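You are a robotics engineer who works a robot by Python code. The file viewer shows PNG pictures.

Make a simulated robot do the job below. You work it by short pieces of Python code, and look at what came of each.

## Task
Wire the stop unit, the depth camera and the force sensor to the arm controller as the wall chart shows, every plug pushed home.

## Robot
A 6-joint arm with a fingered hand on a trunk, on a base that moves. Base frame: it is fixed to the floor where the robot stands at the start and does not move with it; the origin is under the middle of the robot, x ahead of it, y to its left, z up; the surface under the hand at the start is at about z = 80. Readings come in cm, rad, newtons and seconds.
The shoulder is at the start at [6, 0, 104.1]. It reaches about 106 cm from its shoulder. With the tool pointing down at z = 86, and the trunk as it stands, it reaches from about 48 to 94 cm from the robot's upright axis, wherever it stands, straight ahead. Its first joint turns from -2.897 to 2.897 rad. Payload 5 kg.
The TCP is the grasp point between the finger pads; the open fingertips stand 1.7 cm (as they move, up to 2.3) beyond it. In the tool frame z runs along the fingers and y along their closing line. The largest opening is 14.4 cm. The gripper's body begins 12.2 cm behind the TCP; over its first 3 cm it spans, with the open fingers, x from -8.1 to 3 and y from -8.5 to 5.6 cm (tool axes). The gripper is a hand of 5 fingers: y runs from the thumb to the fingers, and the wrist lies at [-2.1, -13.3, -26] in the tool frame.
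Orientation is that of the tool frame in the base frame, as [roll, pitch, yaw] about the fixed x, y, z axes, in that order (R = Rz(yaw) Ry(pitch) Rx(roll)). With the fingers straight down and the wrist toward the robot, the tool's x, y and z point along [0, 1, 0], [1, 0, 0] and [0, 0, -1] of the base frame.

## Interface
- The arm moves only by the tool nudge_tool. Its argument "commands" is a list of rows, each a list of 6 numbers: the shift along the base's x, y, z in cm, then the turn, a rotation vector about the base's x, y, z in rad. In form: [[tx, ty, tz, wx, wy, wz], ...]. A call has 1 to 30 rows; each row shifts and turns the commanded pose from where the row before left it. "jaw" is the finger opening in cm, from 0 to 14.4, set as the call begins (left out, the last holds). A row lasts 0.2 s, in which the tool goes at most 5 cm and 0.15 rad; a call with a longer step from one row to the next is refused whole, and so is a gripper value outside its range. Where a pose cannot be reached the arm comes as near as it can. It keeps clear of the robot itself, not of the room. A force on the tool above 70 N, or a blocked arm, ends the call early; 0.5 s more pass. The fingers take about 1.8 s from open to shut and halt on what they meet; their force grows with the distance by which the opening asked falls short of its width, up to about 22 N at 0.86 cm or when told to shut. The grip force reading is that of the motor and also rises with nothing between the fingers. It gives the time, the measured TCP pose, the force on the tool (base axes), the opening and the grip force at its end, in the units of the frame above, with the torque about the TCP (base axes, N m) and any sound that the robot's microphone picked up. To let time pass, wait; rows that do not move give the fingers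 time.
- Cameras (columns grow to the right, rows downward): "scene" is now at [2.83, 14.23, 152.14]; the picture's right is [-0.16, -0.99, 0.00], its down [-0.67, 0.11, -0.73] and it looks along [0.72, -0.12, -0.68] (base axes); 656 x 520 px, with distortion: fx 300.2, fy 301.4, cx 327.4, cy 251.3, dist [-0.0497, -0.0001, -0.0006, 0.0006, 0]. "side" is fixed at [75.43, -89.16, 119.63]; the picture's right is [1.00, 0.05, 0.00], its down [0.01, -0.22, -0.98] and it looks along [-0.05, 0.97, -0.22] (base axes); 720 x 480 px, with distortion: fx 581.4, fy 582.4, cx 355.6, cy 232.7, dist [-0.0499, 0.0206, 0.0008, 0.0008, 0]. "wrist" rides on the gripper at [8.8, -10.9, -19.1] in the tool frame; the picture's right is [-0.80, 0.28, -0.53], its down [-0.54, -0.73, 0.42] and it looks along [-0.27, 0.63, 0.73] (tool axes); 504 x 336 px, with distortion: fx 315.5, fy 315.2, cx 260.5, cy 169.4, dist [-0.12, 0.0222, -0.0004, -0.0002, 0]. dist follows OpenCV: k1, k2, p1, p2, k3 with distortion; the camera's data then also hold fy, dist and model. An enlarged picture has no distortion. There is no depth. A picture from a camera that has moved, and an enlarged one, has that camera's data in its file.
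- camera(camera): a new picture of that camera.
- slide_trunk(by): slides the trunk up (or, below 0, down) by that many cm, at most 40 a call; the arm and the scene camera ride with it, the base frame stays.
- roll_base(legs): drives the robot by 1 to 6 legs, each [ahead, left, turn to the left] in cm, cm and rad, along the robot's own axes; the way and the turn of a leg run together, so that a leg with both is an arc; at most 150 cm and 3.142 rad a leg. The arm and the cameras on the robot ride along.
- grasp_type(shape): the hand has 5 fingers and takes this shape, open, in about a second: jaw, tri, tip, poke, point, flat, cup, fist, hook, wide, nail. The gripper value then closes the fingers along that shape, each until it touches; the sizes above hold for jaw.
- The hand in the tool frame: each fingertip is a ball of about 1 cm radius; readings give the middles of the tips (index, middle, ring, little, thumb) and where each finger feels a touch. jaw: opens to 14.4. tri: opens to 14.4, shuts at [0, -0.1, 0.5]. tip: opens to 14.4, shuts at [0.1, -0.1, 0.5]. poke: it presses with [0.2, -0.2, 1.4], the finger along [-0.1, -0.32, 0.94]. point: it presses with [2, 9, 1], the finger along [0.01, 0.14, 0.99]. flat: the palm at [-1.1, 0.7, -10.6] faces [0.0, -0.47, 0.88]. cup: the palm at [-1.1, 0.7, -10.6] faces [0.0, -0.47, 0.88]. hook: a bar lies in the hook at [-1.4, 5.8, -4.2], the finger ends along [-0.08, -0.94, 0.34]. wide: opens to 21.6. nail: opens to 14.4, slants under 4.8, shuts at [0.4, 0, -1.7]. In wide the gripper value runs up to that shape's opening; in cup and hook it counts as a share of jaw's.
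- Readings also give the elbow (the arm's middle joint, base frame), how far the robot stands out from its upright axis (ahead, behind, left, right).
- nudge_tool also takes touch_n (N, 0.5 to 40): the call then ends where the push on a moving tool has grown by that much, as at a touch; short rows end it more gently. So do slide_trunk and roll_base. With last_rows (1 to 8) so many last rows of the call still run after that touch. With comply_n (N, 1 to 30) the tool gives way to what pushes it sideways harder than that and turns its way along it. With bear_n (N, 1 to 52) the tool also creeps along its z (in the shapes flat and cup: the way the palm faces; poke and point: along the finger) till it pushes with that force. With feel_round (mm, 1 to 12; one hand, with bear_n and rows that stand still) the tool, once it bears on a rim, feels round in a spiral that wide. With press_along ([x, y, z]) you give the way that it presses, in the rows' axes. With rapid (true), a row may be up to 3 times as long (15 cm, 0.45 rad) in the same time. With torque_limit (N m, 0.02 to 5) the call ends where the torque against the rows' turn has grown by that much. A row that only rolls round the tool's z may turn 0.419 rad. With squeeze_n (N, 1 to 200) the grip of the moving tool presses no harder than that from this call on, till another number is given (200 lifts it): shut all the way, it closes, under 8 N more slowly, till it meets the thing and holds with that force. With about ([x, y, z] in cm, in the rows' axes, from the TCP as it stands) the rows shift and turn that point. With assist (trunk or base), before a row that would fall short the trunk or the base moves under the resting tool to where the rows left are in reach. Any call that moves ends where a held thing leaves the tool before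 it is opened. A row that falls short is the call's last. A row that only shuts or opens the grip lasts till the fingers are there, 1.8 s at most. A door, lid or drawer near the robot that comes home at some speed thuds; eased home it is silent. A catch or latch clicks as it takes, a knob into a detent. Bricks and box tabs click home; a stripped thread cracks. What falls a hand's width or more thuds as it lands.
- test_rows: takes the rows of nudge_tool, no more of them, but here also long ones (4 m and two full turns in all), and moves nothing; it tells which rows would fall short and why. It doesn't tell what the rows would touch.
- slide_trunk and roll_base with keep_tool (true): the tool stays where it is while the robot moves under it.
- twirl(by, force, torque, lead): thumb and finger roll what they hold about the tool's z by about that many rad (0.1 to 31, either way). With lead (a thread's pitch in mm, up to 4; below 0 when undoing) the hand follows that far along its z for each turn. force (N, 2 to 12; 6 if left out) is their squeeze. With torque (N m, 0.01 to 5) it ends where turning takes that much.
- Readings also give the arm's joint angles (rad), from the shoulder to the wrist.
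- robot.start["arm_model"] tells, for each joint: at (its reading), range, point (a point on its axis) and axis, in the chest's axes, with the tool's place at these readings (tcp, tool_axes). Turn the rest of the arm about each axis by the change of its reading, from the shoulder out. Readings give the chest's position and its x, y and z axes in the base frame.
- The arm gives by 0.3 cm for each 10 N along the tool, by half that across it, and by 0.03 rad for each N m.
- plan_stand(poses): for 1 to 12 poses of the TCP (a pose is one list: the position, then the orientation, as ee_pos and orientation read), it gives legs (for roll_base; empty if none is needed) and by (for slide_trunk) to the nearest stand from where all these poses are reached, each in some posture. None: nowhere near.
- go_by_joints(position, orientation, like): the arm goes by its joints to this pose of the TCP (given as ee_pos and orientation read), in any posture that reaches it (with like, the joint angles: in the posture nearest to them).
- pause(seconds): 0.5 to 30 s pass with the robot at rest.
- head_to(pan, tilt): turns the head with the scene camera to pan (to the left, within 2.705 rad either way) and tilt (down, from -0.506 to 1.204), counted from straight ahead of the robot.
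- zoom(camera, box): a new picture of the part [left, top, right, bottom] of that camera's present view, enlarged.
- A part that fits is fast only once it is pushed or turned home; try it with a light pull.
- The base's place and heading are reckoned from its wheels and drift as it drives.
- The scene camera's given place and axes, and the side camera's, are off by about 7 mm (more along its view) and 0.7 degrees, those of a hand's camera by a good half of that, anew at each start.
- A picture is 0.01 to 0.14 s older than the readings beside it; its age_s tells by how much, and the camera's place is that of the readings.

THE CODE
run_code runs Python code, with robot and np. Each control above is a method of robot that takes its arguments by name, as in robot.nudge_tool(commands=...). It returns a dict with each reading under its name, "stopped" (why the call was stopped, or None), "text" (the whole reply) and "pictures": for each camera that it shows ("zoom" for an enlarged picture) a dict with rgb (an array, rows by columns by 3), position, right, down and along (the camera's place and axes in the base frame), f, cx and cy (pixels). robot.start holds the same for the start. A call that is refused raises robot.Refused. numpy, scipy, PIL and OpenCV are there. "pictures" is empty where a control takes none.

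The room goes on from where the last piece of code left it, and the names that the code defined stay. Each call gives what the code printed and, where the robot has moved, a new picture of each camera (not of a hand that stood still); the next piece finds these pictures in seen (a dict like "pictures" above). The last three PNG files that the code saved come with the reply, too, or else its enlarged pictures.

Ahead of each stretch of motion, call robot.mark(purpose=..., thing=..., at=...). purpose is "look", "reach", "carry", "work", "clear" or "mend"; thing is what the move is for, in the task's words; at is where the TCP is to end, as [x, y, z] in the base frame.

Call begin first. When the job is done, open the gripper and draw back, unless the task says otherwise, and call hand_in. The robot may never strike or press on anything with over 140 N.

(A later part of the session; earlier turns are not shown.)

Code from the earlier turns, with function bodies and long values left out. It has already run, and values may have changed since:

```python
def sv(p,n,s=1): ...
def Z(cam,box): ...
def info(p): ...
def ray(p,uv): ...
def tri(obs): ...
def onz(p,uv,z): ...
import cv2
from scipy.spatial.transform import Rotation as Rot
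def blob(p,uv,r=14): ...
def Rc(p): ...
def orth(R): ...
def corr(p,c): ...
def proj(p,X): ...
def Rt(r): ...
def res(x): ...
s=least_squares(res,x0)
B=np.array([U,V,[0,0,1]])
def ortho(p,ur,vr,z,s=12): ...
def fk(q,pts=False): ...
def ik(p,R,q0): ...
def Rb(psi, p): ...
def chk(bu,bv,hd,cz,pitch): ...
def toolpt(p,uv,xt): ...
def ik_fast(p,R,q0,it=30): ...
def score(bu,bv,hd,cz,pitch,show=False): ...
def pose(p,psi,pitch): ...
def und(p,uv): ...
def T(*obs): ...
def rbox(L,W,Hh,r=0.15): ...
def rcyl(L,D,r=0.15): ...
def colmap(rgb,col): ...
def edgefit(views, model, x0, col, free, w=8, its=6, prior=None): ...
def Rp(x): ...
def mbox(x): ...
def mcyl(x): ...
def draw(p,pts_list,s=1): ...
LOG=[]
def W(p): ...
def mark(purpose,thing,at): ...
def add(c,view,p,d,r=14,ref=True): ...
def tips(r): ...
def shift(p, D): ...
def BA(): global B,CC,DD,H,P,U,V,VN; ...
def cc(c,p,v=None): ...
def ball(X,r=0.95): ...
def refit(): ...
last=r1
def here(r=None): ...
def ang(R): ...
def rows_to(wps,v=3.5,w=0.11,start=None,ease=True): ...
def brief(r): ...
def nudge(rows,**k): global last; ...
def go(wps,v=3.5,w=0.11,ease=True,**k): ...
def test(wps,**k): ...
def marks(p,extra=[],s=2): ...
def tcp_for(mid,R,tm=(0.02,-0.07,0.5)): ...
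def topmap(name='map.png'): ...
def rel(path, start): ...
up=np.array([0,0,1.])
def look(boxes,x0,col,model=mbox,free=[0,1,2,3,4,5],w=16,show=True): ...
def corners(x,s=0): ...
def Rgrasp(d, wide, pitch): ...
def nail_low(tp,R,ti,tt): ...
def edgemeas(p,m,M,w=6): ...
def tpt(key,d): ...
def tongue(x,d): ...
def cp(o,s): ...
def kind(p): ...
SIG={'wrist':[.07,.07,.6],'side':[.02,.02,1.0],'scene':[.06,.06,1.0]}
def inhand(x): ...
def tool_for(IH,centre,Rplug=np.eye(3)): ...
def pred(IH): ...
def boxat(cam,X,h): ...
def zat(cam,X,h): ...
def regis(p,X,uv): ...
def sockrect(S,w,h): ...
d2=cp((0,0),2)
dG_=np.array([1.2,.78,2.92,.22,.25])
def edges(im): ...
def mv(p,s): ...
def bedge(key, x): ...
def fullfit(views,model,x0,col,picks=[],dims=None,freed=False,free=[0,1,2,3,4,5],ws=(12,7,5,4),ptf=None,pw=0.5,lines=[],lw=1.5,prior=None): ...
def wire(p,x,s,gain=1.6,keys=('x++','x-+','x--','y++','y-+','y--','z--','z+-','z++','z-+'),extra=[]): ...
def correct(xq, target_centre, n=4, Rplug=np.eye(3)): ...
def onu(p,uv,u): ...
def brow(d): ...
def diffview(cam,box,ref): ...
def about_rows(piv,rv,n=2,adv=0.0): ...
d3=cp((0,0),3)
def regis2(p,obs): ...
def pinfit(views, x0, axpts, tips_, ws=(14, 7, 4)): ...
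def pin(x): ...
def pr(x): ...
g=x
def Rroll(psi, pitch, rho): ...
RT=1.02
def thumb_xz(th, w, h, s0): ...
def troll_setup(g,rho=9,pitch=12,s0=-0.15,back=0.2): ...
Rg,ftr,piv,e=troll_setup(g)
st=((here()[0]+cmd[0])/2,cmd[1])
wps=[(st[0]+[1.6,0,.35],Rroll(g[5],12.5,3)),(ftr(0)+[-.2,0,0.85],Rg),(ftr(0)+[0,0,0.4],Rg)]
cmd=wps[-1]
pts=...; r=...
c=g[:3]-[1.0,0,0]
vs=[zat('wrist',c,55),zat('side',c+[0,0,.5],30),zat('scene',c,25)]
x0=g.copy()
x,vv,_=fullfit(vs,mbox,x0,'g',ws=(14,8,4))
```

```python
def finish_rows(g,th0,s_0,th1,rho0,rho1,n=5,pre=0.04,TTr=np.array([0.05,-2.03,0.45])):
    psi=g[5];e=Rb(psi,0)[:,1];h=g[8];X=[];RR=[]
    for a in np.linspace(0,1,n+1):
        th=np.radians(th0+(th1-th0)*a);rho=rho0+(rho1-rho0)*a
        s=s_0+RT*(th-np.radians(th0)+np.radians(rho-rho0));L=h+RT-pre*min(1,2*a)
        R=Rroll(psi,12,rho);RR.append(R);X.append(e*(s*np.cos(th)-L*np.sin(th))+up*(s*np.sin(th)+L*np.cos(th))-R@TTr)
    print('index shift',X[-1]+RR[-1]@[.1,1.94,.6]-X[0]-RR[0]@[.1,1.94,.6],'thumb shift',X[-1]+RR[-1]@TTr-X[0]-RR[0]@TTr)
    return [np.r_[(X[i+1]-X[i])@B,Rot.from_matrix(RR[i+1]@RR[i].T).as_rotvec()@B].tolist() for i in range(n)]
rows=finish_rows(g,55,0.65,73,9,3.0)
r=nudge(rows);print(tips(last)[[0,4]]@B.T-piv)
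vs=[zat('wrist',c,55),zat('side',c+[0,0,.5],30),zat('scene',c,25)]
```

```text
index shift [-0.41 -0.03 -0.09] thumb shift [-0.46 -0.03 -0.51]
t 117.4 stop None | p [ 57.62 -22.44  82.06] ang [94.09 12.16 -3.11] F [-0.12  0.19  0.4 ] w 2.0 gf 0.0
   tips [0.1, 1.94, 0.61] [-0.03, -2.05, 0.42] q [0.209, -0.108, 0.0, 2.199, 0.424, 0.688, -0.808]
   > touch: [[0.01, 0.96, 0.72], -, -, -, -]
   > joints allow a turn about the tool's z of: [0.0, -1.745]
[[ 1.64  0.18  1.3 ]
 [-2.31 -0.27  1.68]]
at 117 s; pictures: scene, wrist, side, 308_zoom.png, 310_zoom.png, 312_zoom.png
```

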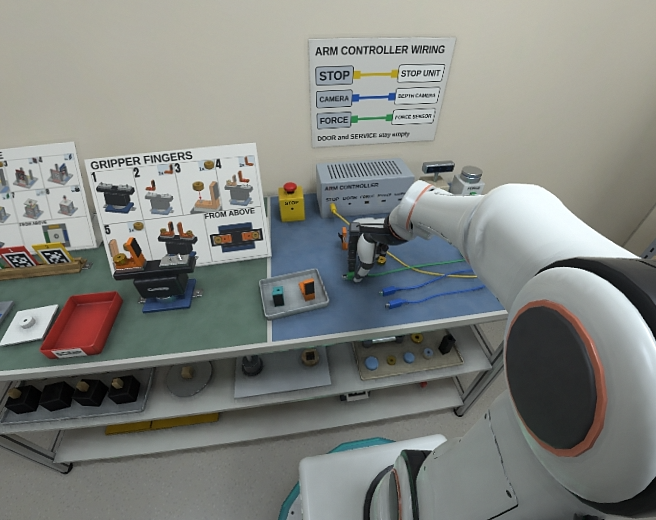

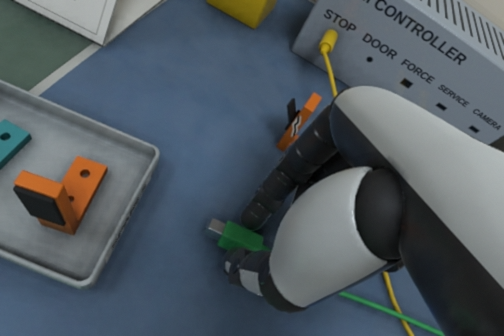

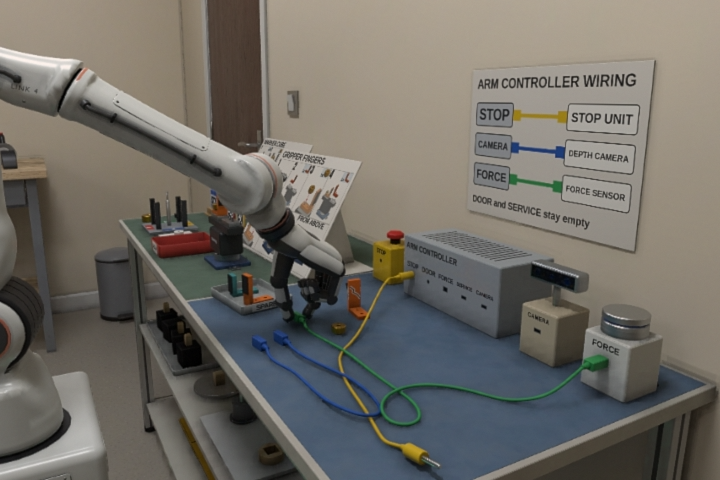

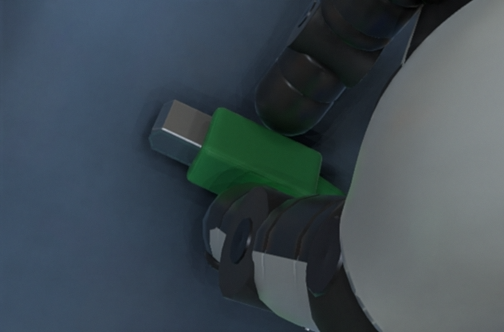

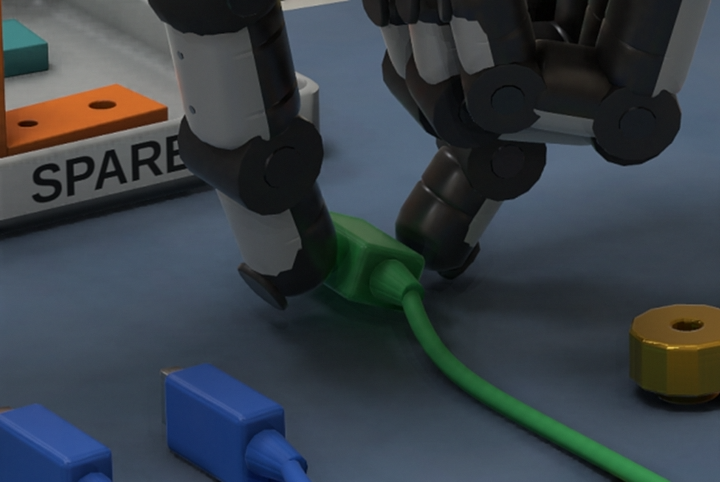

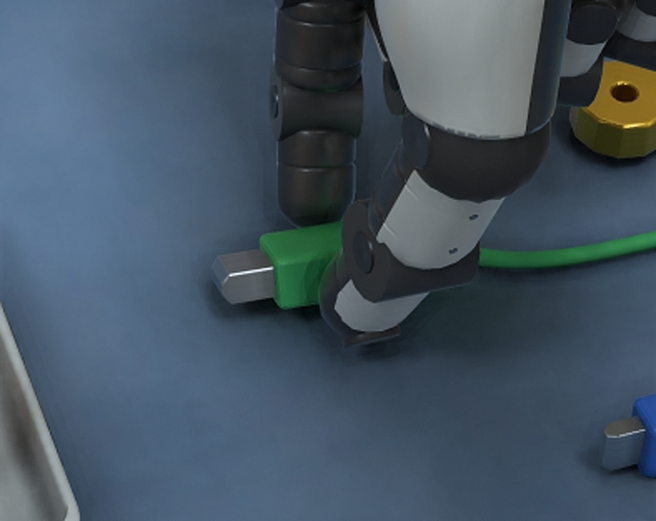

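```python
import inspect
p_,R_=here(); print(p_, ang(R_))
print(tips(last)@B.T)
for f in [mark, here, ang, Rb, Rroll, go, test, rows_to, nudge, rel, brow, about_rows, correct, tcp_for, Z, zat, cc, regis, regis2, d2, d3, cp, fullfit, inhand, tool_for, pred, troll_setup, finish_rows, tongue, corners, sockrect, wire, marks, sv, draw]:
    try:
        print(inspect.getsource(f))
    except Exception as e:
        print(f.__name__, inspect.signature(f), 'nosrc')
```

```text
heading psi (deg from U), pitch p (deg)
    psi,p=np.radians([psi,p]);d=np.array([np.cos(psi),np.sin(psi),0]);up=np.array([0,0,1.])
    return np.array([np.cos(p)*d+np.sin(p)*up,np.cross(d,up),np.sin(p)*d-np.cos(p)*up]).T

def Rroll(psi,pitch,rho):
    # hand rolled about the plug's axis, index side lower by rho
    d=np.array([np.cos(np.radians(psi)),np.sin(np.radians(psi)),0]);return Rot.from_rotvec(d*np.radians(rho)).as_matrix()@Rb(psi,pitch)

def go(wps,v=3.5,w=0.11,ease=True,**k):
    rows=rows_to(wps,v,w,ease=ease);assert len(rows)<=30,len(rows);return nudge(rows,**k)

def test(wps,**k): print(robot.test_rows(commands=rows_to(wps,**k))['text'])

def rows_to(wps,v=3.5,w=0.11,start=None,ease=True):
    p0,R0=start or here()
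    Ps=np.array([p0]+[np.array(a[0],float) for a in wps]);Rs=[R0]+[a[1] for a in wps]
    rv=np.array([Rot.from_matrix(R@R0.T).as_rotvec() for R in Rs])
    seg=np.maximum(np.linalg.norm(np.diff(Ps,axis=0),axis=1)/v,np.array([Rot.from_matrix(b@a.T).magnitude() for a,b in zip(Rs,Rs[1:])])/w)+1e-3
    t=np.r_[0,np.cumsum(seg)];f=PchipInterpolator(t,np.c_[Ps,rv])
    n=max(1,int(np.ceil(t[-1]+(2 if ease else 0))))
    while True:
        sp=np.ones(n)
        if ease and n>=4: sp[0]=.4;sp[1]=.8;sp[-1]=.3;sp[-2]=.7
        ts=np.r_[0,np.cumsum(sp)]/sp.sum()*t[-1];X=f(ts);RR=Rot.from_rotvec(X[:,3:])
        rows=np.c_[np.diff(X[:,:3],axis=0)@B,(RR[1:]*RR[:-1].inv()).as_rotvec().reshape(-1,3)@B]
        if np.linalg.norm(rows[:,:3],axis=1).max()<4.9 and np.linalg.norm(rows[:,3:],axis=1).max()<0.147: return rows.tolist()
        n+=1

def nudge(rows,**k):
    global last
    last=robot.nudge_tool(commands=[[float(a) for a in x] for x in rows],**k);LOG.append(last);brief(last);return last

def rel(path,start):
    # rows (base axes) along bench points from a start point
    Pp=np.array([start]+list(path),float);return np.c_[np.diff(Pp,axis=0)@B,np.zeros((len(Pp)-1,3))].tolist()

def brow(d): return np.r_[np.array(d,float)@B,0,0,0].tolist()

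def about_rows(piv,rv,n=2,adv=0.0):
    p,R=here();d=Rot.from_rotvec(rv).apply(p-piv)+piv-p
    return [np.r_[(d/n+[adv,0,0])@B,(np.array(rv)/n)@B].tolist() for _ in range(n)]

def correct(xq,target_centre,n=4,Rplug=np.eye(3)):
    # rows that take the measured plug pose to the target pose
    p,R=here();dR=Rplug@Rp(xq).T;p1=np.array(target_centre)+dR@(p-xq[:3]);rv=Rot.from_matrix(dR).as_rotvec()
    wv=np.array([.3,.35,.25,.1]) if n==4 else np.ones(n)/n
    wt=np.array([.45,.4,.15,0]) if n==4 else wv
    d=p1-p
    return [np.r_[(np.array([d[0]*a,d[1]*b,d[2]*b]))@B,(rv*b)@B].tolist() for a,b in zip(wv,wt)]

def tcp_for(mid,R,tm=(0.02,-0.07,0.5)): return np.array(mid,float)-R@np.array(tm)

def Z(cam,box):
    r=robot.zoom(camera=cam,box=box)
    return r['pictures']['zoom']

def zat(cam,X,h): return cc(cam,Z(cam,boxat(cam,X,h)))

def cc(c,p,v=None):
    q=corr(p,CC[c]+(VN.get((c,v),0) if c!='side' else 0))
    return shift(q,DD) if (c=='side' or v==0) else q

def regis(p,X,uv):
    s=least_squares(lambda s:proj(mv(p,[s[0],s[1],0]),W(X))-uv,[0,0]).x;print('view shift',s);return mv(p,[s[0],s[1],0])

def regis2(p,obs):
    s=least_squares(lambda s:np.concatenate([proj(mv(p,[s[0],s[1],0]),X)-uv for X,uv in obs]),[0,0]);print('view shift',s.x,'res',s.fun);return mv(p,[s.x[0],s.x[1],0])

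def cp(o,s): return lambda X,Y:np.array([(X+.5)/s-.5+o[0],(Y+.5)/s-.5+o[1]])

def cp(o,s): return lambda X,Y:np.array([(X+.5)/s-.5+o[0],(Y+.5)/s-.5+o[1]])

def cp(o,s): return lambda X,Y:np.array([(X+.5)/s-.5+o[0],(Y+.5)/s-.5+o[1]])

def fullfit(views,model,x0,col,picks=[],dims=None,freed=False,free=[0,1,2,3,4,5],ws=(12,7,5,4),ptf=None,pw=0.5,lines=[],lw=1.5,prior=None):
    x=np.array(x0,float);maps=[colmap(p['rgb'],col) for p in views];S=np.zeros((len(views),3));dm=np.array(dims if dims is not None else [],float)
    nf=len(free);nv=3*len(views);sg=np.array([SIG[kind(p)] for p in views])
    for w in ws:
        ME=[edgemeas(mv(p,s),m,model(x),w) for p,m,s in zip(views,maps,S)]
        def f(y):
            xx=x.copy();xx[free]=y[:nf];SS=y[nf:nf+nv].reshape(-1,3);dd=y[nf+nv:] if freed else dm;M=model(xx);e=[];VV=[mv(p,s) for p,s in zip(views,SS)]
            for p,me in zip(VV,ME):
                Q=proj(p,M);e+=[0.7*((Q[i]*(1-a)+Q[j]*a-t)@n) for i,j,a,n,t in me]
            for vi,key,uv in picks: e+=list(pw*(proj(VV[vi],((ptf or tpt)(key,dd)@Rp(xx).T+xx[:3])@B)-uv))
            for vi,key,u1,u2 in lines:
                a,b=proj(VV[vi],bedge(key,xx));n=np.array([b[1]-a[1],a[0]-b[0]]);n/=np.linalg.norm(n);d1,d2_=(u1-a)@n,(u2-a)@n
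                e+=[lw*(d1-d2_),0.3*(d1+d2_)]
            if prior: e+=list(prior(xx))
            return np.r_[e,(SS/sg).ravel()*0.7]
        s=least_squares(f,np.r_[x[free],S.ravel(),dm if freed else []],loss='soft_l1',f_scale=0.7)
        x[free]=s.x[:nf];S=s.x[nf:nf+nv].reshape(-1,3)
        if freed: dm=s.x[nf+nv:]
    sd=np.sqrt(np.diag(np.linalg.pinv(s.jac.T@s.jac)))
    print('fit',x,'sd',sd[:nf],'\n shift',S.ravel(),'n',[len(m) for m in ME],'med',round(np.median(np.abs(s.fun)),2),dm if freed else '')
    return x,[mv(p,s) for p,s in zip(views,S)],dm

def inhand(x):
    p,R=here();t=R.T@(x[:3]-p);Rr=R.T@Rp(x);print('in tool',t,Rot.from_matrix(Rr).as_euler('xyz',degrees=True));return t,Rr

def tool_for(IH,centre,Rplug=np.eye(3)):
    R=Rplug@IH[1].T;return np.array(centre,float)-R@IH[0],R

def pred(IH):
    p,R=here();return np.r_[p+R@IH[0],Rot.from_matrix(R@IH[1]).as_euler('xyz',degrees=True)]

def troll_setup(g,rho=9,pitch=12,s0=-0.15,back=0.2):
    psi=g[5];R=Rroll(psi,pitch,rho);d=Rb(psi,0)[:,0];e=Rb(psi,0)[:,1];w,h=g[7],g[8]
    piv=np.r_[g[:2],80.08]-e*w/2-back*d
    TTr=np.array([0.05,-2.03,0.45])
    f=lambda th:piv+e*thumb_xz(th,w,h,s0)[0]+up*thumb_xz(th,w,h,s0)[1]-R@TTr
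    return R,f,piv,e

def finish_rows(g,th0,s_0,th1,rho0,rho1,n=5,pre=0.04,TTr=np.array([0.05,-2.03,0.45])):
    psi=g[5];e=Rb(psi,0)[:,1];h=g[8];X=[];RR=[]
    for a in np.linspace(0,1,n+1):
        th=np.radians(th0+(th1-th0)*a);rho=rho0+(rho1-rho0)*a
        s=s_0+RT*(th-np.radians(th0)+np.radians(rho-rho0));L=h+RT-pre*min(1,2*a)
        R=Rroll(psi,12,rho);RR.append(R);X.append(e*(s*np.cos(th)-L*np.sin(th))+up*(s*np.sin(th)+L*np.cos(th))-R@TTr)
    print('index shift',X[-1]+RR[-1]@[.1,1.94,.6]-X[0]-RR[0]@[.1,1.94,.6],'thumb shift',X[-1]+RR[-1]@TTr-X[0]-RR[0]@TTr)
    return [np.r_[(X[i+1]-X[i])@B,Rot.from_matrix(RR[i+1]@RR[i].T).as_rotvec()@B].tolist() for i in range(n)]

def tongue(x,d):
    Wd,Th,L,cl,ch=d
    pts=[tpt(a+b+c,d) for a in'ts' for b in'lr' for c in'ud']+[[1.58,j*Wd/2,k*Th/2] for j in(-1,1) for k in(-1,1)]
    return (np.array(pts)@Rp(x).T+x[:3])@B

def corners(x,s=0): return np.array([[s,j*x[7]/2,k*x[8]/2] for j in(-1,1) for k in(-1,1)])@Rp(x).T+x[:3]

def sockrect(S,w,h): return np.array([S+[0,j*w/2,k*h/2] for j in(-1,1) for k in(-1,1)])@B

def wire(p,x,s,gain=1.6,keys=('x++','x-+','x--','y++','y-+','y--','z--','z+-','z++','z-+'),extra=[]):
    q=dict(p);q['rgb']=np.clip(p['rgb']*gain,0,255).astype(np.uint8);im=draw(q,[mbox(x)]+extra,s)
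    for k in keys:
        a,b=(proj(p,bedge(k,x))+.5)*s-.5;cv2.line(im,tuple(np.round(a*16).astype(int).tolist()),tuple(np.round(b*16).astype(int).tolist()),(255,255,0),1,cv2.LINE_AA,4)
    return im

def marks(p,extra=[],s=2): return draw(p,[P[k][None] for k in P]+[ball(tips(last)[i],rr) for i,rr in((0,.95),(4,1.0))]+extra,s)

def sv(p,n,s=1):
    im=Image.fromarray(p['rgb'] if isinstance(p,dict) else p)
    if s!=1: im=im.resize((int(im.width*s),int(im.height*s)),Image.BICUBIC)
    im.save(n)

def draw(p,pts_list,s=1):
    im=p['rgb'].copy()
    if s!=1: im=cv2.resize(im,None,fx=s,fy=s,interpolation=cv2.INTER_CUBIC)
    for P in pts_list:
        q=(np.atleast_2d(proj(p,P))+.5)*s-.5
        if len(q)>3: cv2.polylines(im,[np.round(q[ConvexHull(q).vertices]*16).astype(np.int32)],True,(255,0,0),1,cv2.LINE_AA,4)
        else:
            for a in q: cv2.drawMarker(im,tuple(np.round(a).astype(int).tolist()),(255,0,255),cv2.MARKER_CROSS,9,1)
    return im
at 117 s; pictures: none, as the robot has not moved
```

```python
p_,R_=here(); print(p_, ang(R_))
print(tips(last)@B.T)
c=np.array([57.3,-22.2,81.2])
a=zat('side',c,40);b=zat('scene',c,30);w_=zat('wrist',c,60)
sv(a,'a.png');sv(b,'b.png');sv(w_,'c.png')
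```

```text
[ 57.62 -22.44  82.06] [94.09 12.16 -3.11]
[[ 59.51 -22.08  81.38]
 [ 57.72 -24.99  88.32]
 [ 57.35 -27.56  89.06]
 [ 57.29 -29.47  89.58]
 [ 55.56 -22.53  81.76]]
at 117 s; pictures: a.png, b.png, c.png
```

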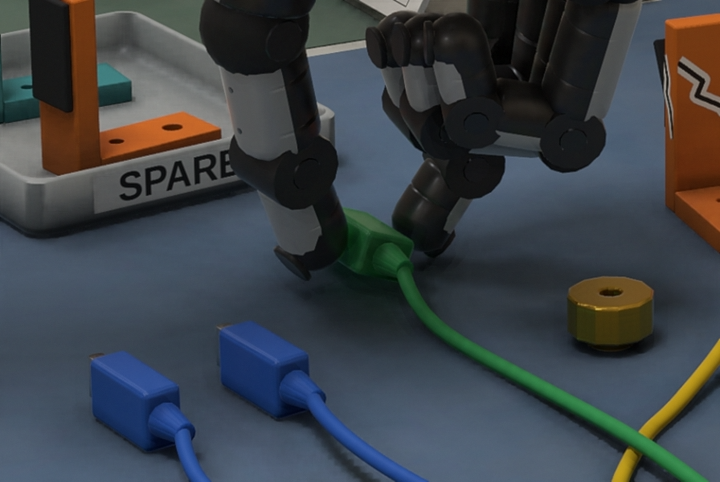

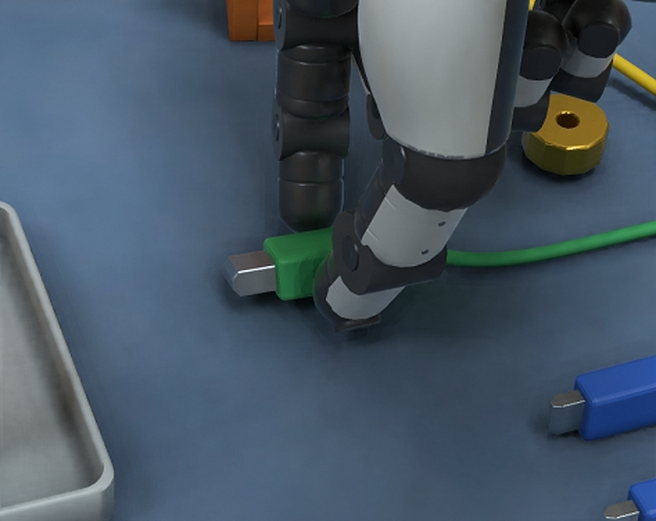

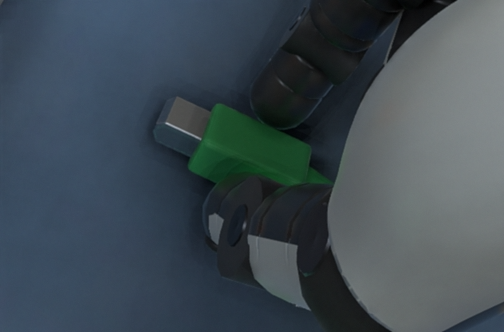

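```python
mark('reach','green plug for FORCE',here()[0])
nudge([[0]*6]*3,jaw=0,squeeze_n=200)
print(tips(last)@B.T)
a=zat('side',c,30);b=zat('scene',c,22);w_=zat('wrist',c,50)
sv(a,'a.png');sv(b,'b.png');sv(w_,'c.png')
```

```text
t 118.5 stop None | p [ 57.6  -22.45  82.04] ang [94.12 12.17 -3.28] F [-0.46 -0.54  0.7 ] w 1.32 gf 21.9
   tips [0.3, 1.58, 0.56] [0.02, -1.7, 0.39] q [0.209, -0.106, 0.0, 2.199, 0.422, 0.688, -0.806]
   > mean force: [-0.13, 0.13, 0.42]
   > touch: [[0.22, 0.91, 0.68], -, -, -, [0.06, -0.86, 0.61]]
   > joints allow a turn about the tool's z of: [0.0, -1.745]
[[ 59.12 -21.93  81.47]
 [ 57.76 -25.18  89.15]
 [ 57.39 -27.63  89.68]
 [ 57.55 -29.42  90.21]
 [ 55.88 -22.47  81.76]]
at 118 s; pictures: scene, wrist, side, a.png, b.png, c.png
```

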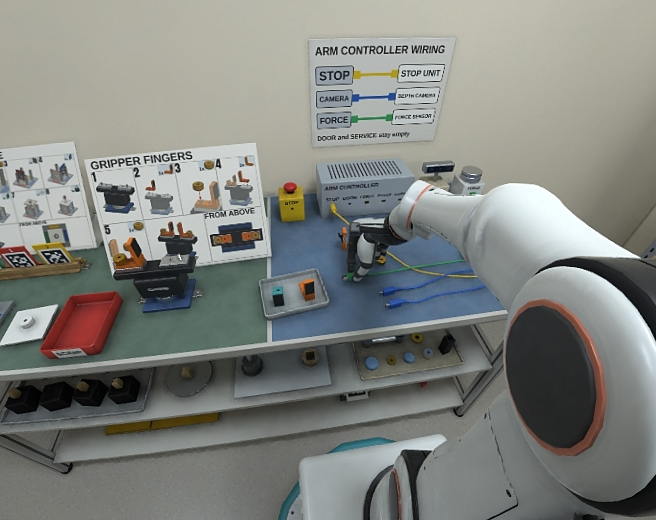

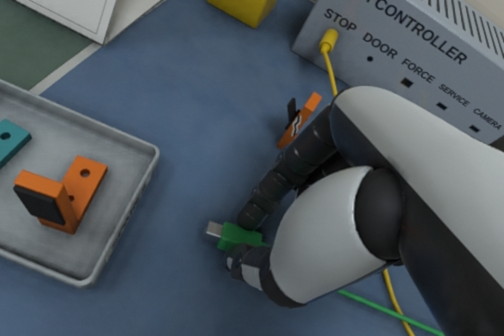

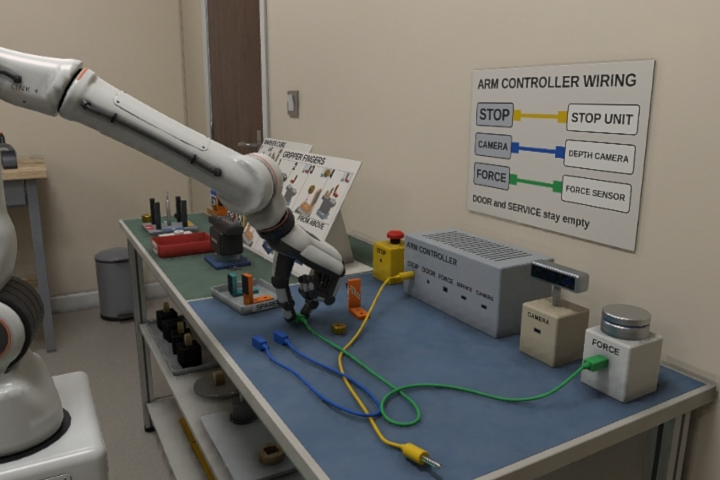

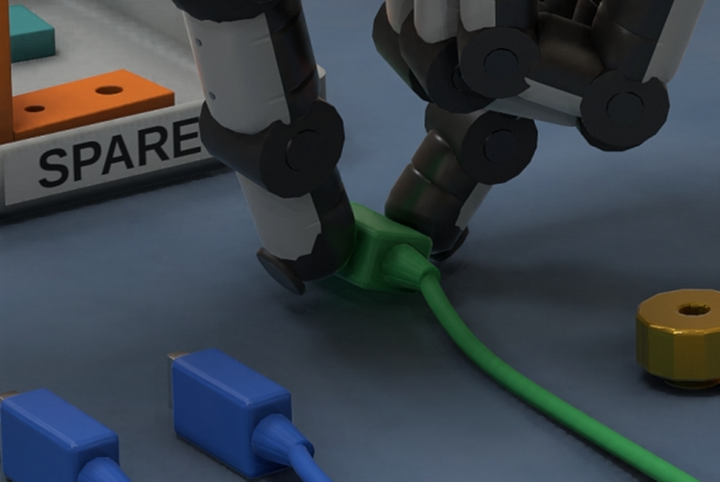

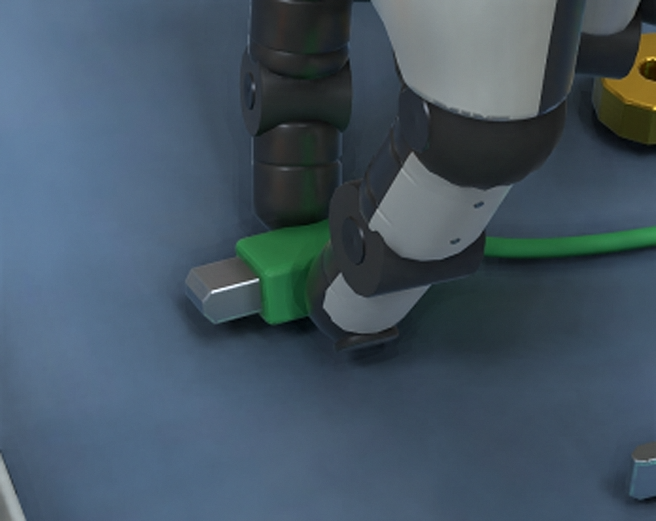

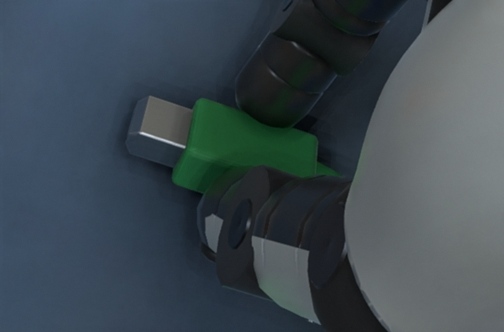

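```python
print([(round(l['time'],1) if 'time' in l else None, l.get('gripper_width', None)) for l in LOG[-3:]], list(last.keys()))
for l in LOG:
    if 'opening' in l or True:
        pass
SIG['wrist']=[.07,.07,.25]
x0=np.array([57.35,-22.2,81.15,-25,0,94,3.17,1.77,1.38])
for r in (-25,25):
    x0[3]=r
    print(r, Rp(x0))
x0[3]=25
V3=[a,b,w_]
ims=[cv2.resize(wire(p,x0,1,1.6),(660,480)) for p in V3]
sv(np.hstack(ims),'a.png')
```

```text
[(None, 1.85), (None, 2.0), (None, 1.32)] ['stopped', 'text', 't', 'ee_pos', 'orientation', 'ft_force', 'mean force', 'moment', 'gripper_width', 'grasp_force', 'shape', 'fingertips', 'touch', 'joint angles', 'elbow', "joints allow a turn about the tool's z of", 'trunk travel left (down, up)', 'robot x, y, heading', 'stands out', 'chest position', 'chest axes', 'head pan, tilt', 'pictures']
-25 [[-0.07 -0.9  -0.42]
 [ 1.   -0.06 -0.03]
 [ 0.   -0.42  0.91]]
25 [[-0.07 -0.9   0.42]
 [ 1.   -0.06  0.03]
 [ 0.    0.42  0.91]]
at 118 s; pictures: a.png
```

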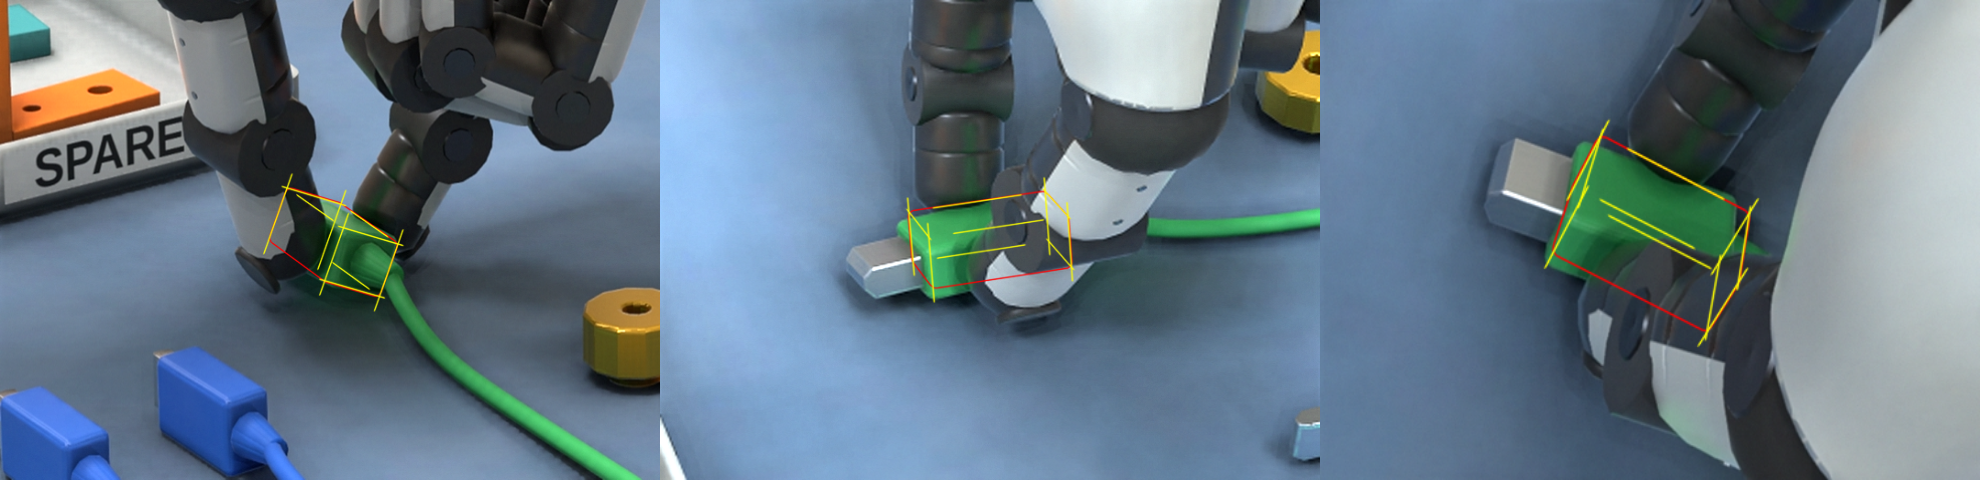

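```python
x0=np.array([57.4,-22.05,81.1,22,0,95,3.17,1.77,1.38])
xf,VV,_=fullfit(V3,mbox,x0,'g')
ims=[cv2.resize(wire(p,xf,1,1.6,extra=[tongue(xf,dG_)]),(660,480)) for p in VV]
sv(np.hstack(ims),'a.png')
IH=inhand(xf)
T=tips(last)@B.T
for i in (0,4): print('tip in plug frame',Rp(xf).T@(T[i]-xf[:3]))
print([(round(l['t'],1),l['gripper_width'],l['grasp_force']) for l in LOG if l['grasp_force']>8])
```

```text
fit [ 57.4  -22.08  81.21  23.47   9.2   99.36   3.17   1.77   1.38] sd [0.07 0.07 0.06 2.34 1.98 1.06] 
 shift [-0.01  0.    0.04 -0.   -0.04  0.02  0.06 -0.06  0.12] n [14, 25, 43] med 0.5 
in tool [ 0.21 -0.13  0.9 ] [-158.77  -21.61   -4.99]
tip in plug frame [-0.18 -1.49  0.89]
tip in plug frame [-0.23  1.64 -0.15]
[(14.6, 1.21, 14.2), (20.1, 1.13, 13.7), (22.9, 1.14, 14.1), (23.9, 1.15, 14.0), (42.0, 1.31, 10.5), (50.6, 1.25, 8.5), (53.4, 1.26, 18.5), (56.0, 1.27, 18.1), (59.1, 1.26, 18.1), (60.6, 1.24, 17.8), (69.6, 0.91, 17.6), (72.6, 0.87, 17.7), (73.9, 0.87, 17.9), (78.0, 0.83, 17.8), (87.7, 1.32, 21.8), (91.1, 1.31, 22.0), (92.2, 1.29, 22.1), (92.9, 1.28, 21.6), (118.5, 1.32, 21.9)]
at 118 s; pictures: a.png
```

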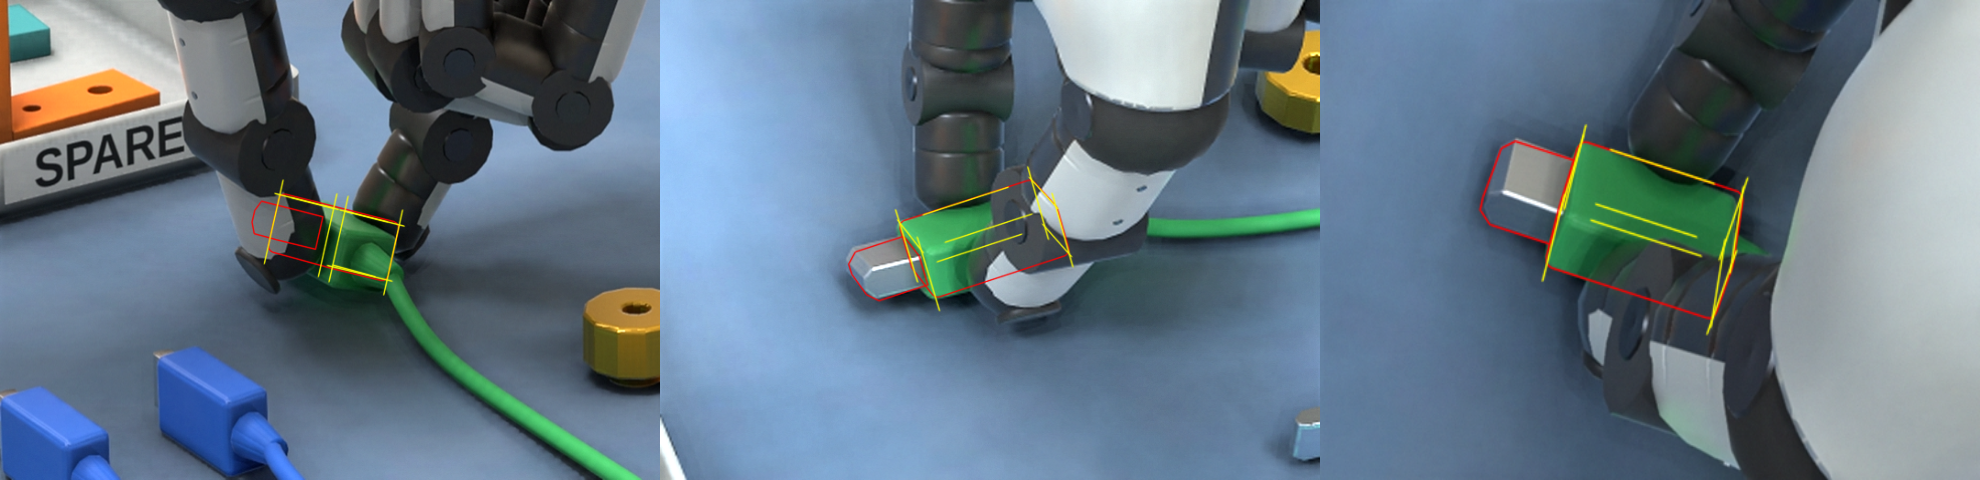

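```python
SF=B@P['FORCE'];print(SF)
pt,Rt=tool_for(IH,SF-[1.585,0,0]);print(pt,ang(Rt))
for nm,q in dict(cam=[8.8,-10.9,-19.1],wrist=[-2.1,-13.3,-26],b1=[3,-8.5,-12.2],b2=[-8.1,-8.5,-12.2],b3=[3,5.6,-12.2]).items(): print(nm,pt+Rt@np.array(q))
p_,R_=here()
pp,Rq=tool_for(IH,SF-[5.5,0,0])
test([(p_+[0,-1,6],R_),(np.array([61,-30,94.]),Rroll(75,14,-8)),(np.array([72,-33,92.]),Rroll(25,18,-20)),(pp,Rq),(pt,Rt)])
# controller top height
s=Z('side',[380,215,560,335]);s=cc('side',s)
pts=[W(np.array([83.95,v,z])) for v in (-18,-46) for z in (80.06,90,92,94)]
sv(draw(s,[q[None] for q in pts],1.5),'a.png')
```

```text
[ 83.95 -31.83  85.05]
[ 81.83 -31.66  85.79] [-4.92 23.32 19.32]
cam [ 83.83 -14.53 102.02]
wrist [ 71.38 -10.52 103.14]
b1 [ 80.8  -19.41  94.67]
b2 [ 70.52 -19.98  90.53]
b3 [ 79.66 -32.67  99.34]
Traceback (most recent call last):
  File "code85", line 4, in <module>
    p_,R_=here()
          ~~~~^^
  File "code19", line 12, in here
    r=r or last;return B@np.array(r['ee_pos']),B@Rt(r)
                                                 ~~^^^
TypeError: 'numpy.ndarray' object is not callable
at 118 s; pictures: none, as the robot has not moved
```

```python
Rins=Rt
def Rt(r): return Rot.from_euler('xyz',r['orientation']).as_matrix()
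p_,R_=here();print(p_,ang(R_))
pp,Rq=tool_for(IH,SF-[5.5,0,0])
test([(p_+[0,-1,6],R_),(np.array([61,-30,94.]),Rroll(75,14,-8)),(np.array([72,-33,92.]),Rroll(25,18,-20)),(pp,Rq),(pt,Rins)])
s_=Z('side',[380,215,560,335]);s_=cc('side',s_)
pts=[W(np.array([83.95,v,z])) for v in (-18,-46) for z in (80.06,90,92,94)]
sv(draw(s_,[q[None] for q in pts],1.5),'a.png')
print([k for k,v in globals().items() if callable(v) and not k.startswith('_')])
```

```text
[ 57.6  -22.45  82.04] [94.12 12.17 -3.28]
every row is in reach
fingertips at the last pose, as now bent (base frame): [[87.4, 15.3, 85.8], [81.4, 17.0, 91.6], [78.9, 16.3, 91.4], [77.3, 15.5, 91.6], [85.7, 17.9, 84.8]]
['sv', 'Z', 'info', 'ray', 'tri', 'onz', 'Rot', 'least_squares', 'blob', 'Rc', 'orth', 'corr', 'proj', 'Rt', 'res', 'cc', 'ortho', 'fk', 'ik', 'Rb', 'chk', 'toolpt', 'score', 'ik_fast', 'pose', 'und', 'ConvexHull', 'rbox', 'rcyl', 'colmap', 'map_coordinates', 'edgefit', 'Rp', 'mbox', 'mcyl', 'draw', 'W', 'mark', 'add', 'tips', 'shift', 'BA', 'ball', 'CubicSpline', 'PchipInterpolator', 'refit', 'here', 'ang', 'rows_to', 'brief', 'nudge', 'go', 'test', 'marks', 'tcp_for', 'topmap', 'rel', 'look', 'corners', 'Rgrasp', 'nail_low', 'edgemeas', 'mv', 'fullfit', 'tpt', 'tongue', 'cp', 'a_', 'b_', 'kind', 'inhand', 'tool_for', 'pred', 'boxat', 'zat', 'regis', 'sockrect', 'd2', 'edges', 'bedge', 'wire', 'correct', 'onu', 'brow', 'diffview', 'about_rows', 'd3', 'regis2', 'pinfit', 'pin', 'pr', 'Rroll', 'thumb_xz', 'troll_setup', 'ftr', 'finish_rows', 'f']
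at 118 s; pictures: scene, wrist, side, a.png
```

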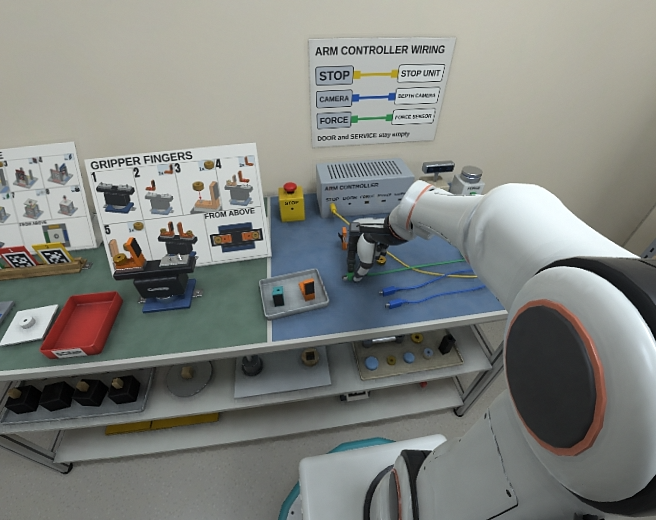

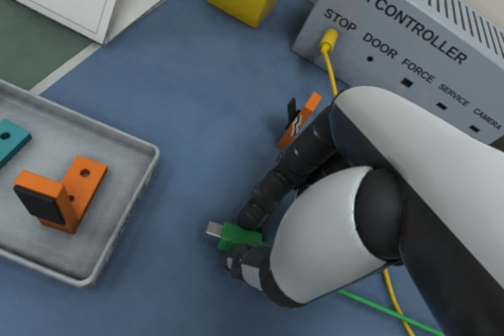

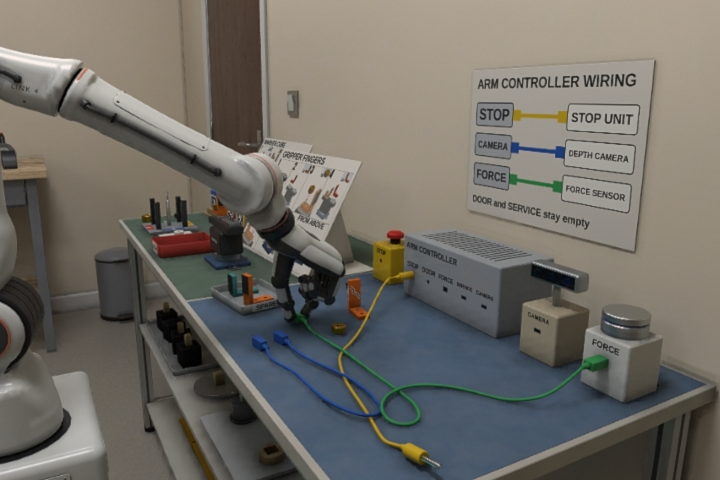

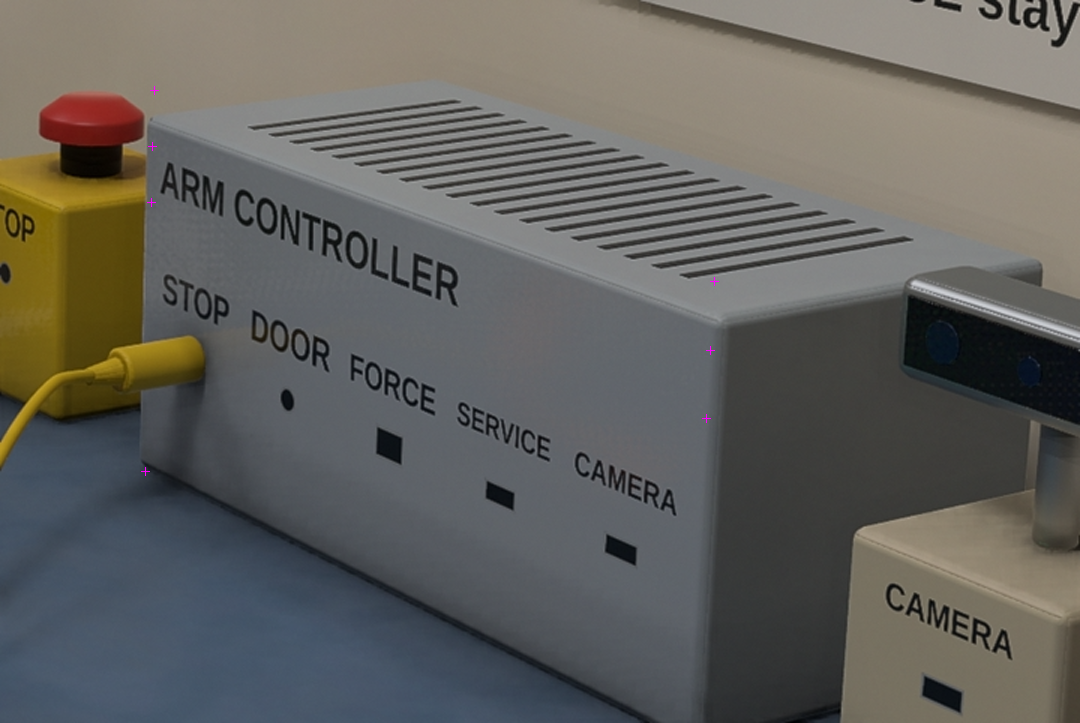

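```python
mark('carry','green plug to FORCE',pp)
p_,R_=here()
go([(p_+[0,-0.1,1.5],R_),(p_+[0.3,-2.0,7],Rroll(90,13,-6))],v=2.0)
xp=pred(IH);c=xp[:3]
a=zat('side',c,24);b=zat('scene',c,18);w_=zat('wrist',c,50);V3=[a,b,w_]
xf,VV,_=fullfit(V3,mbox,np.r_[xp,3.17,1.77,1.38],'g');print(xp)
ims=[cv2.resize(wire(p,xf,1,1.6,extra=[tongue(xf,dG_)]),(660,480)) for p in VV]
sv(np.hstack(ims),'a.png');IH2=inhand(xf)
```

```text
t 120.2 stop None | p [ 57.79 -24.51  88.94] ang [89.95 12.97  6.12] F [ 0.03 -0.14 -1.2 ] w 1.31 gf 21.9
   tips [0.3, 1.58, 0.56] [0.09, -1.72, 0.42] q [0.281, -0.269, 0.0, 2.231, 0.525, 0.684, -0.864]
   > touch: [[0.32, 0.94, 0.71], -, -, -, [0.07, -0.9, 0.65]]
   > joints allow a turn about the tool's z of: [0.0, -1.745]
fit [ 57.76 -23.93  88.01  11.56  -1.    92.92   3.17   1.77   1.38] sd [0.05 0.1  0.05 0.72 0.42 0.47] 
 shift [ 0.    0.   -0.24 -0.04  0.05 -0.28  0.16 -0.04 -0.59] n [67, 37, 69] med 0.32 
[ 57.75 -24.11  88.1   13.92   9.14  93.68]
in tool [ 0.36 -0.13  1.03] [-161.67  -11.63   -2.91]
at 121 s; pictures: scene, wrist, side, a.png
```

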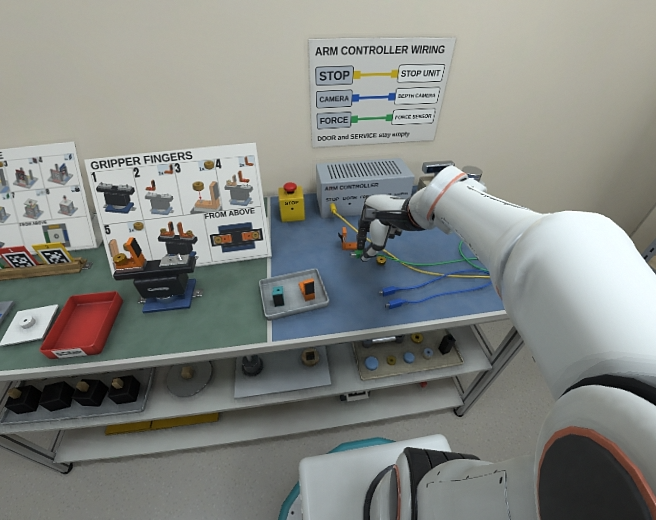

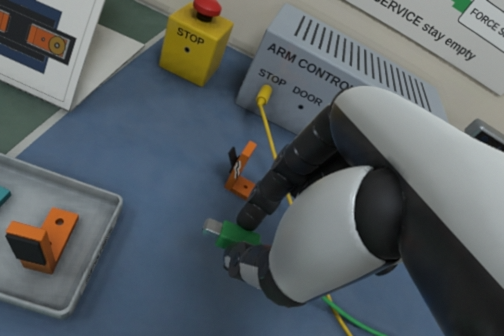

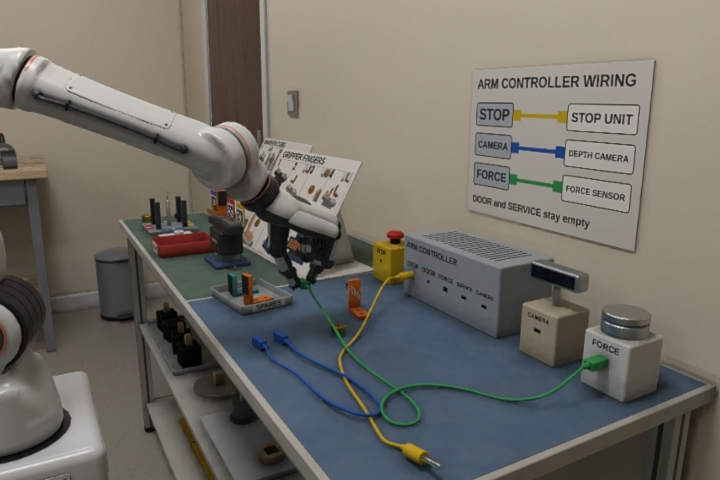

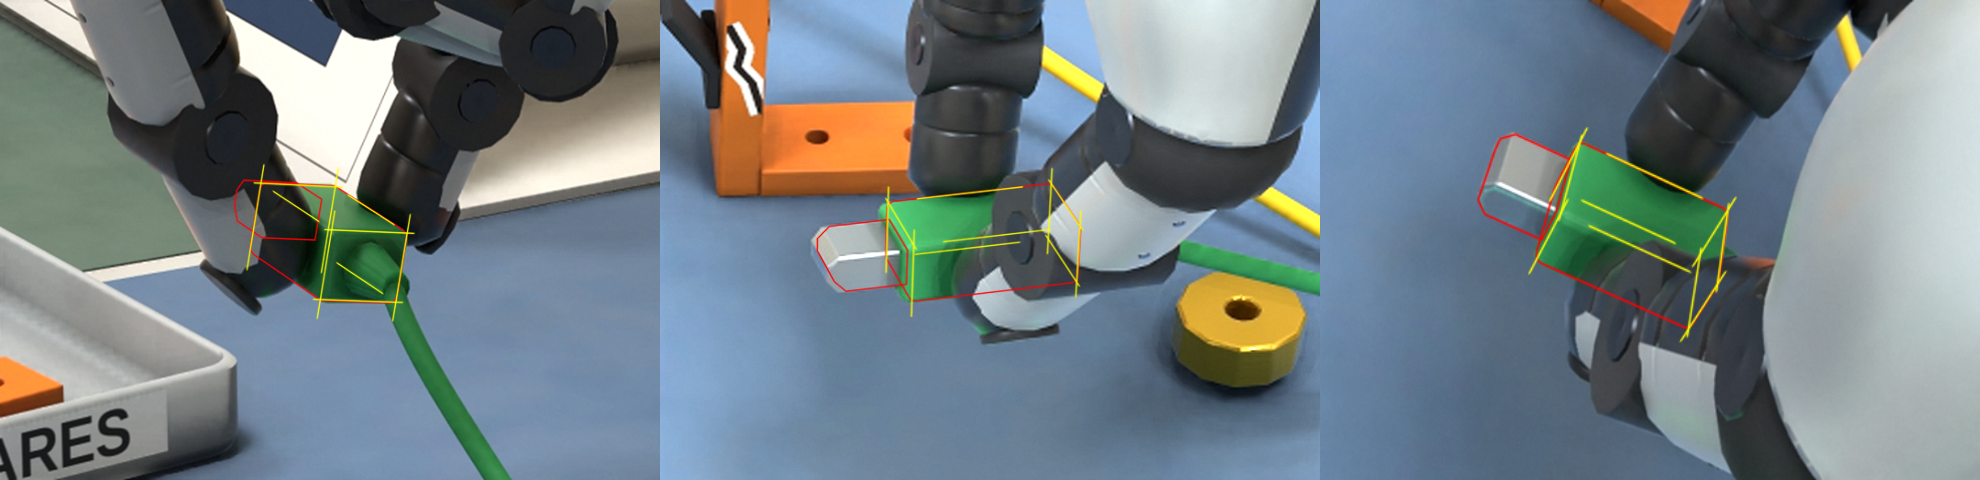

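```python
IH=IH2
pp,Rq=tool_for(IH,SF-[2.92+2.0,0,0]);print(pp,ang(Rq))
wps=[(np.array([60.0,-29.5,92.5]),Rroll(74,13,-9)),(np.array([67,-33.5,92.8]),Rroll(40,13,-14)),(np.array([74.5,-33,89.]),Rroll(8,13,-17)),(pp,Rq)]
test(wps)
mark('carry','green plug to FORCE',pp)
go(wps,v=2.5,w=0.10)
xp=pred(IH);c=xp[:3]+[1.5,0,0]
a=zat('side',c,26);b=zat('scene',c,18);w_=zat('wrist',c,60);V3=[a,b,w_];xq=np.r_[xp,3.17,1.77,1.38]
ims=[cv2.resize(wire(p,xq,1,1.6,extra=[tongue(xq,dG_),sockrect(SF,1.3,.9)]),(660,480)) for p in V3]
sv(np.hstack(ims),'a.png')
```

```text
[ 78.46 -31.64  85.97] [-2.99 12.56 17.72]
every row is in reach
fingertips at the last pose, as now bent (base frame): [[84.6, 13.6, 86.0], [79.5, 15.7, 93.5], [77.0, 14.8, 93.7], [75.4, 14.2, 94.0], [82.8, 16.2, 85.1]]
t 125.6 stop None | p [ 78.54 -31.74  86.13] ang [-2.98 12.63 17.56] F [-0.16 -0.25  0.1 ] w 1.32 gf 22.0
   tips [0.16, 1.61, 0.57] [0.31, -1.67, 0.42] q [-0.187, 0.609, 0.0, 1.3, -1.506, 1.684, 1.614]
   > touch: [[0.13, 0.98, 0.92], -, -, -, [0.17, -0.88, 0.6]]
   > joints allow a turn about the tool's z of: [0.873, -1.396]
at 126 s; pictures: scene, wrist, side, a.png
```

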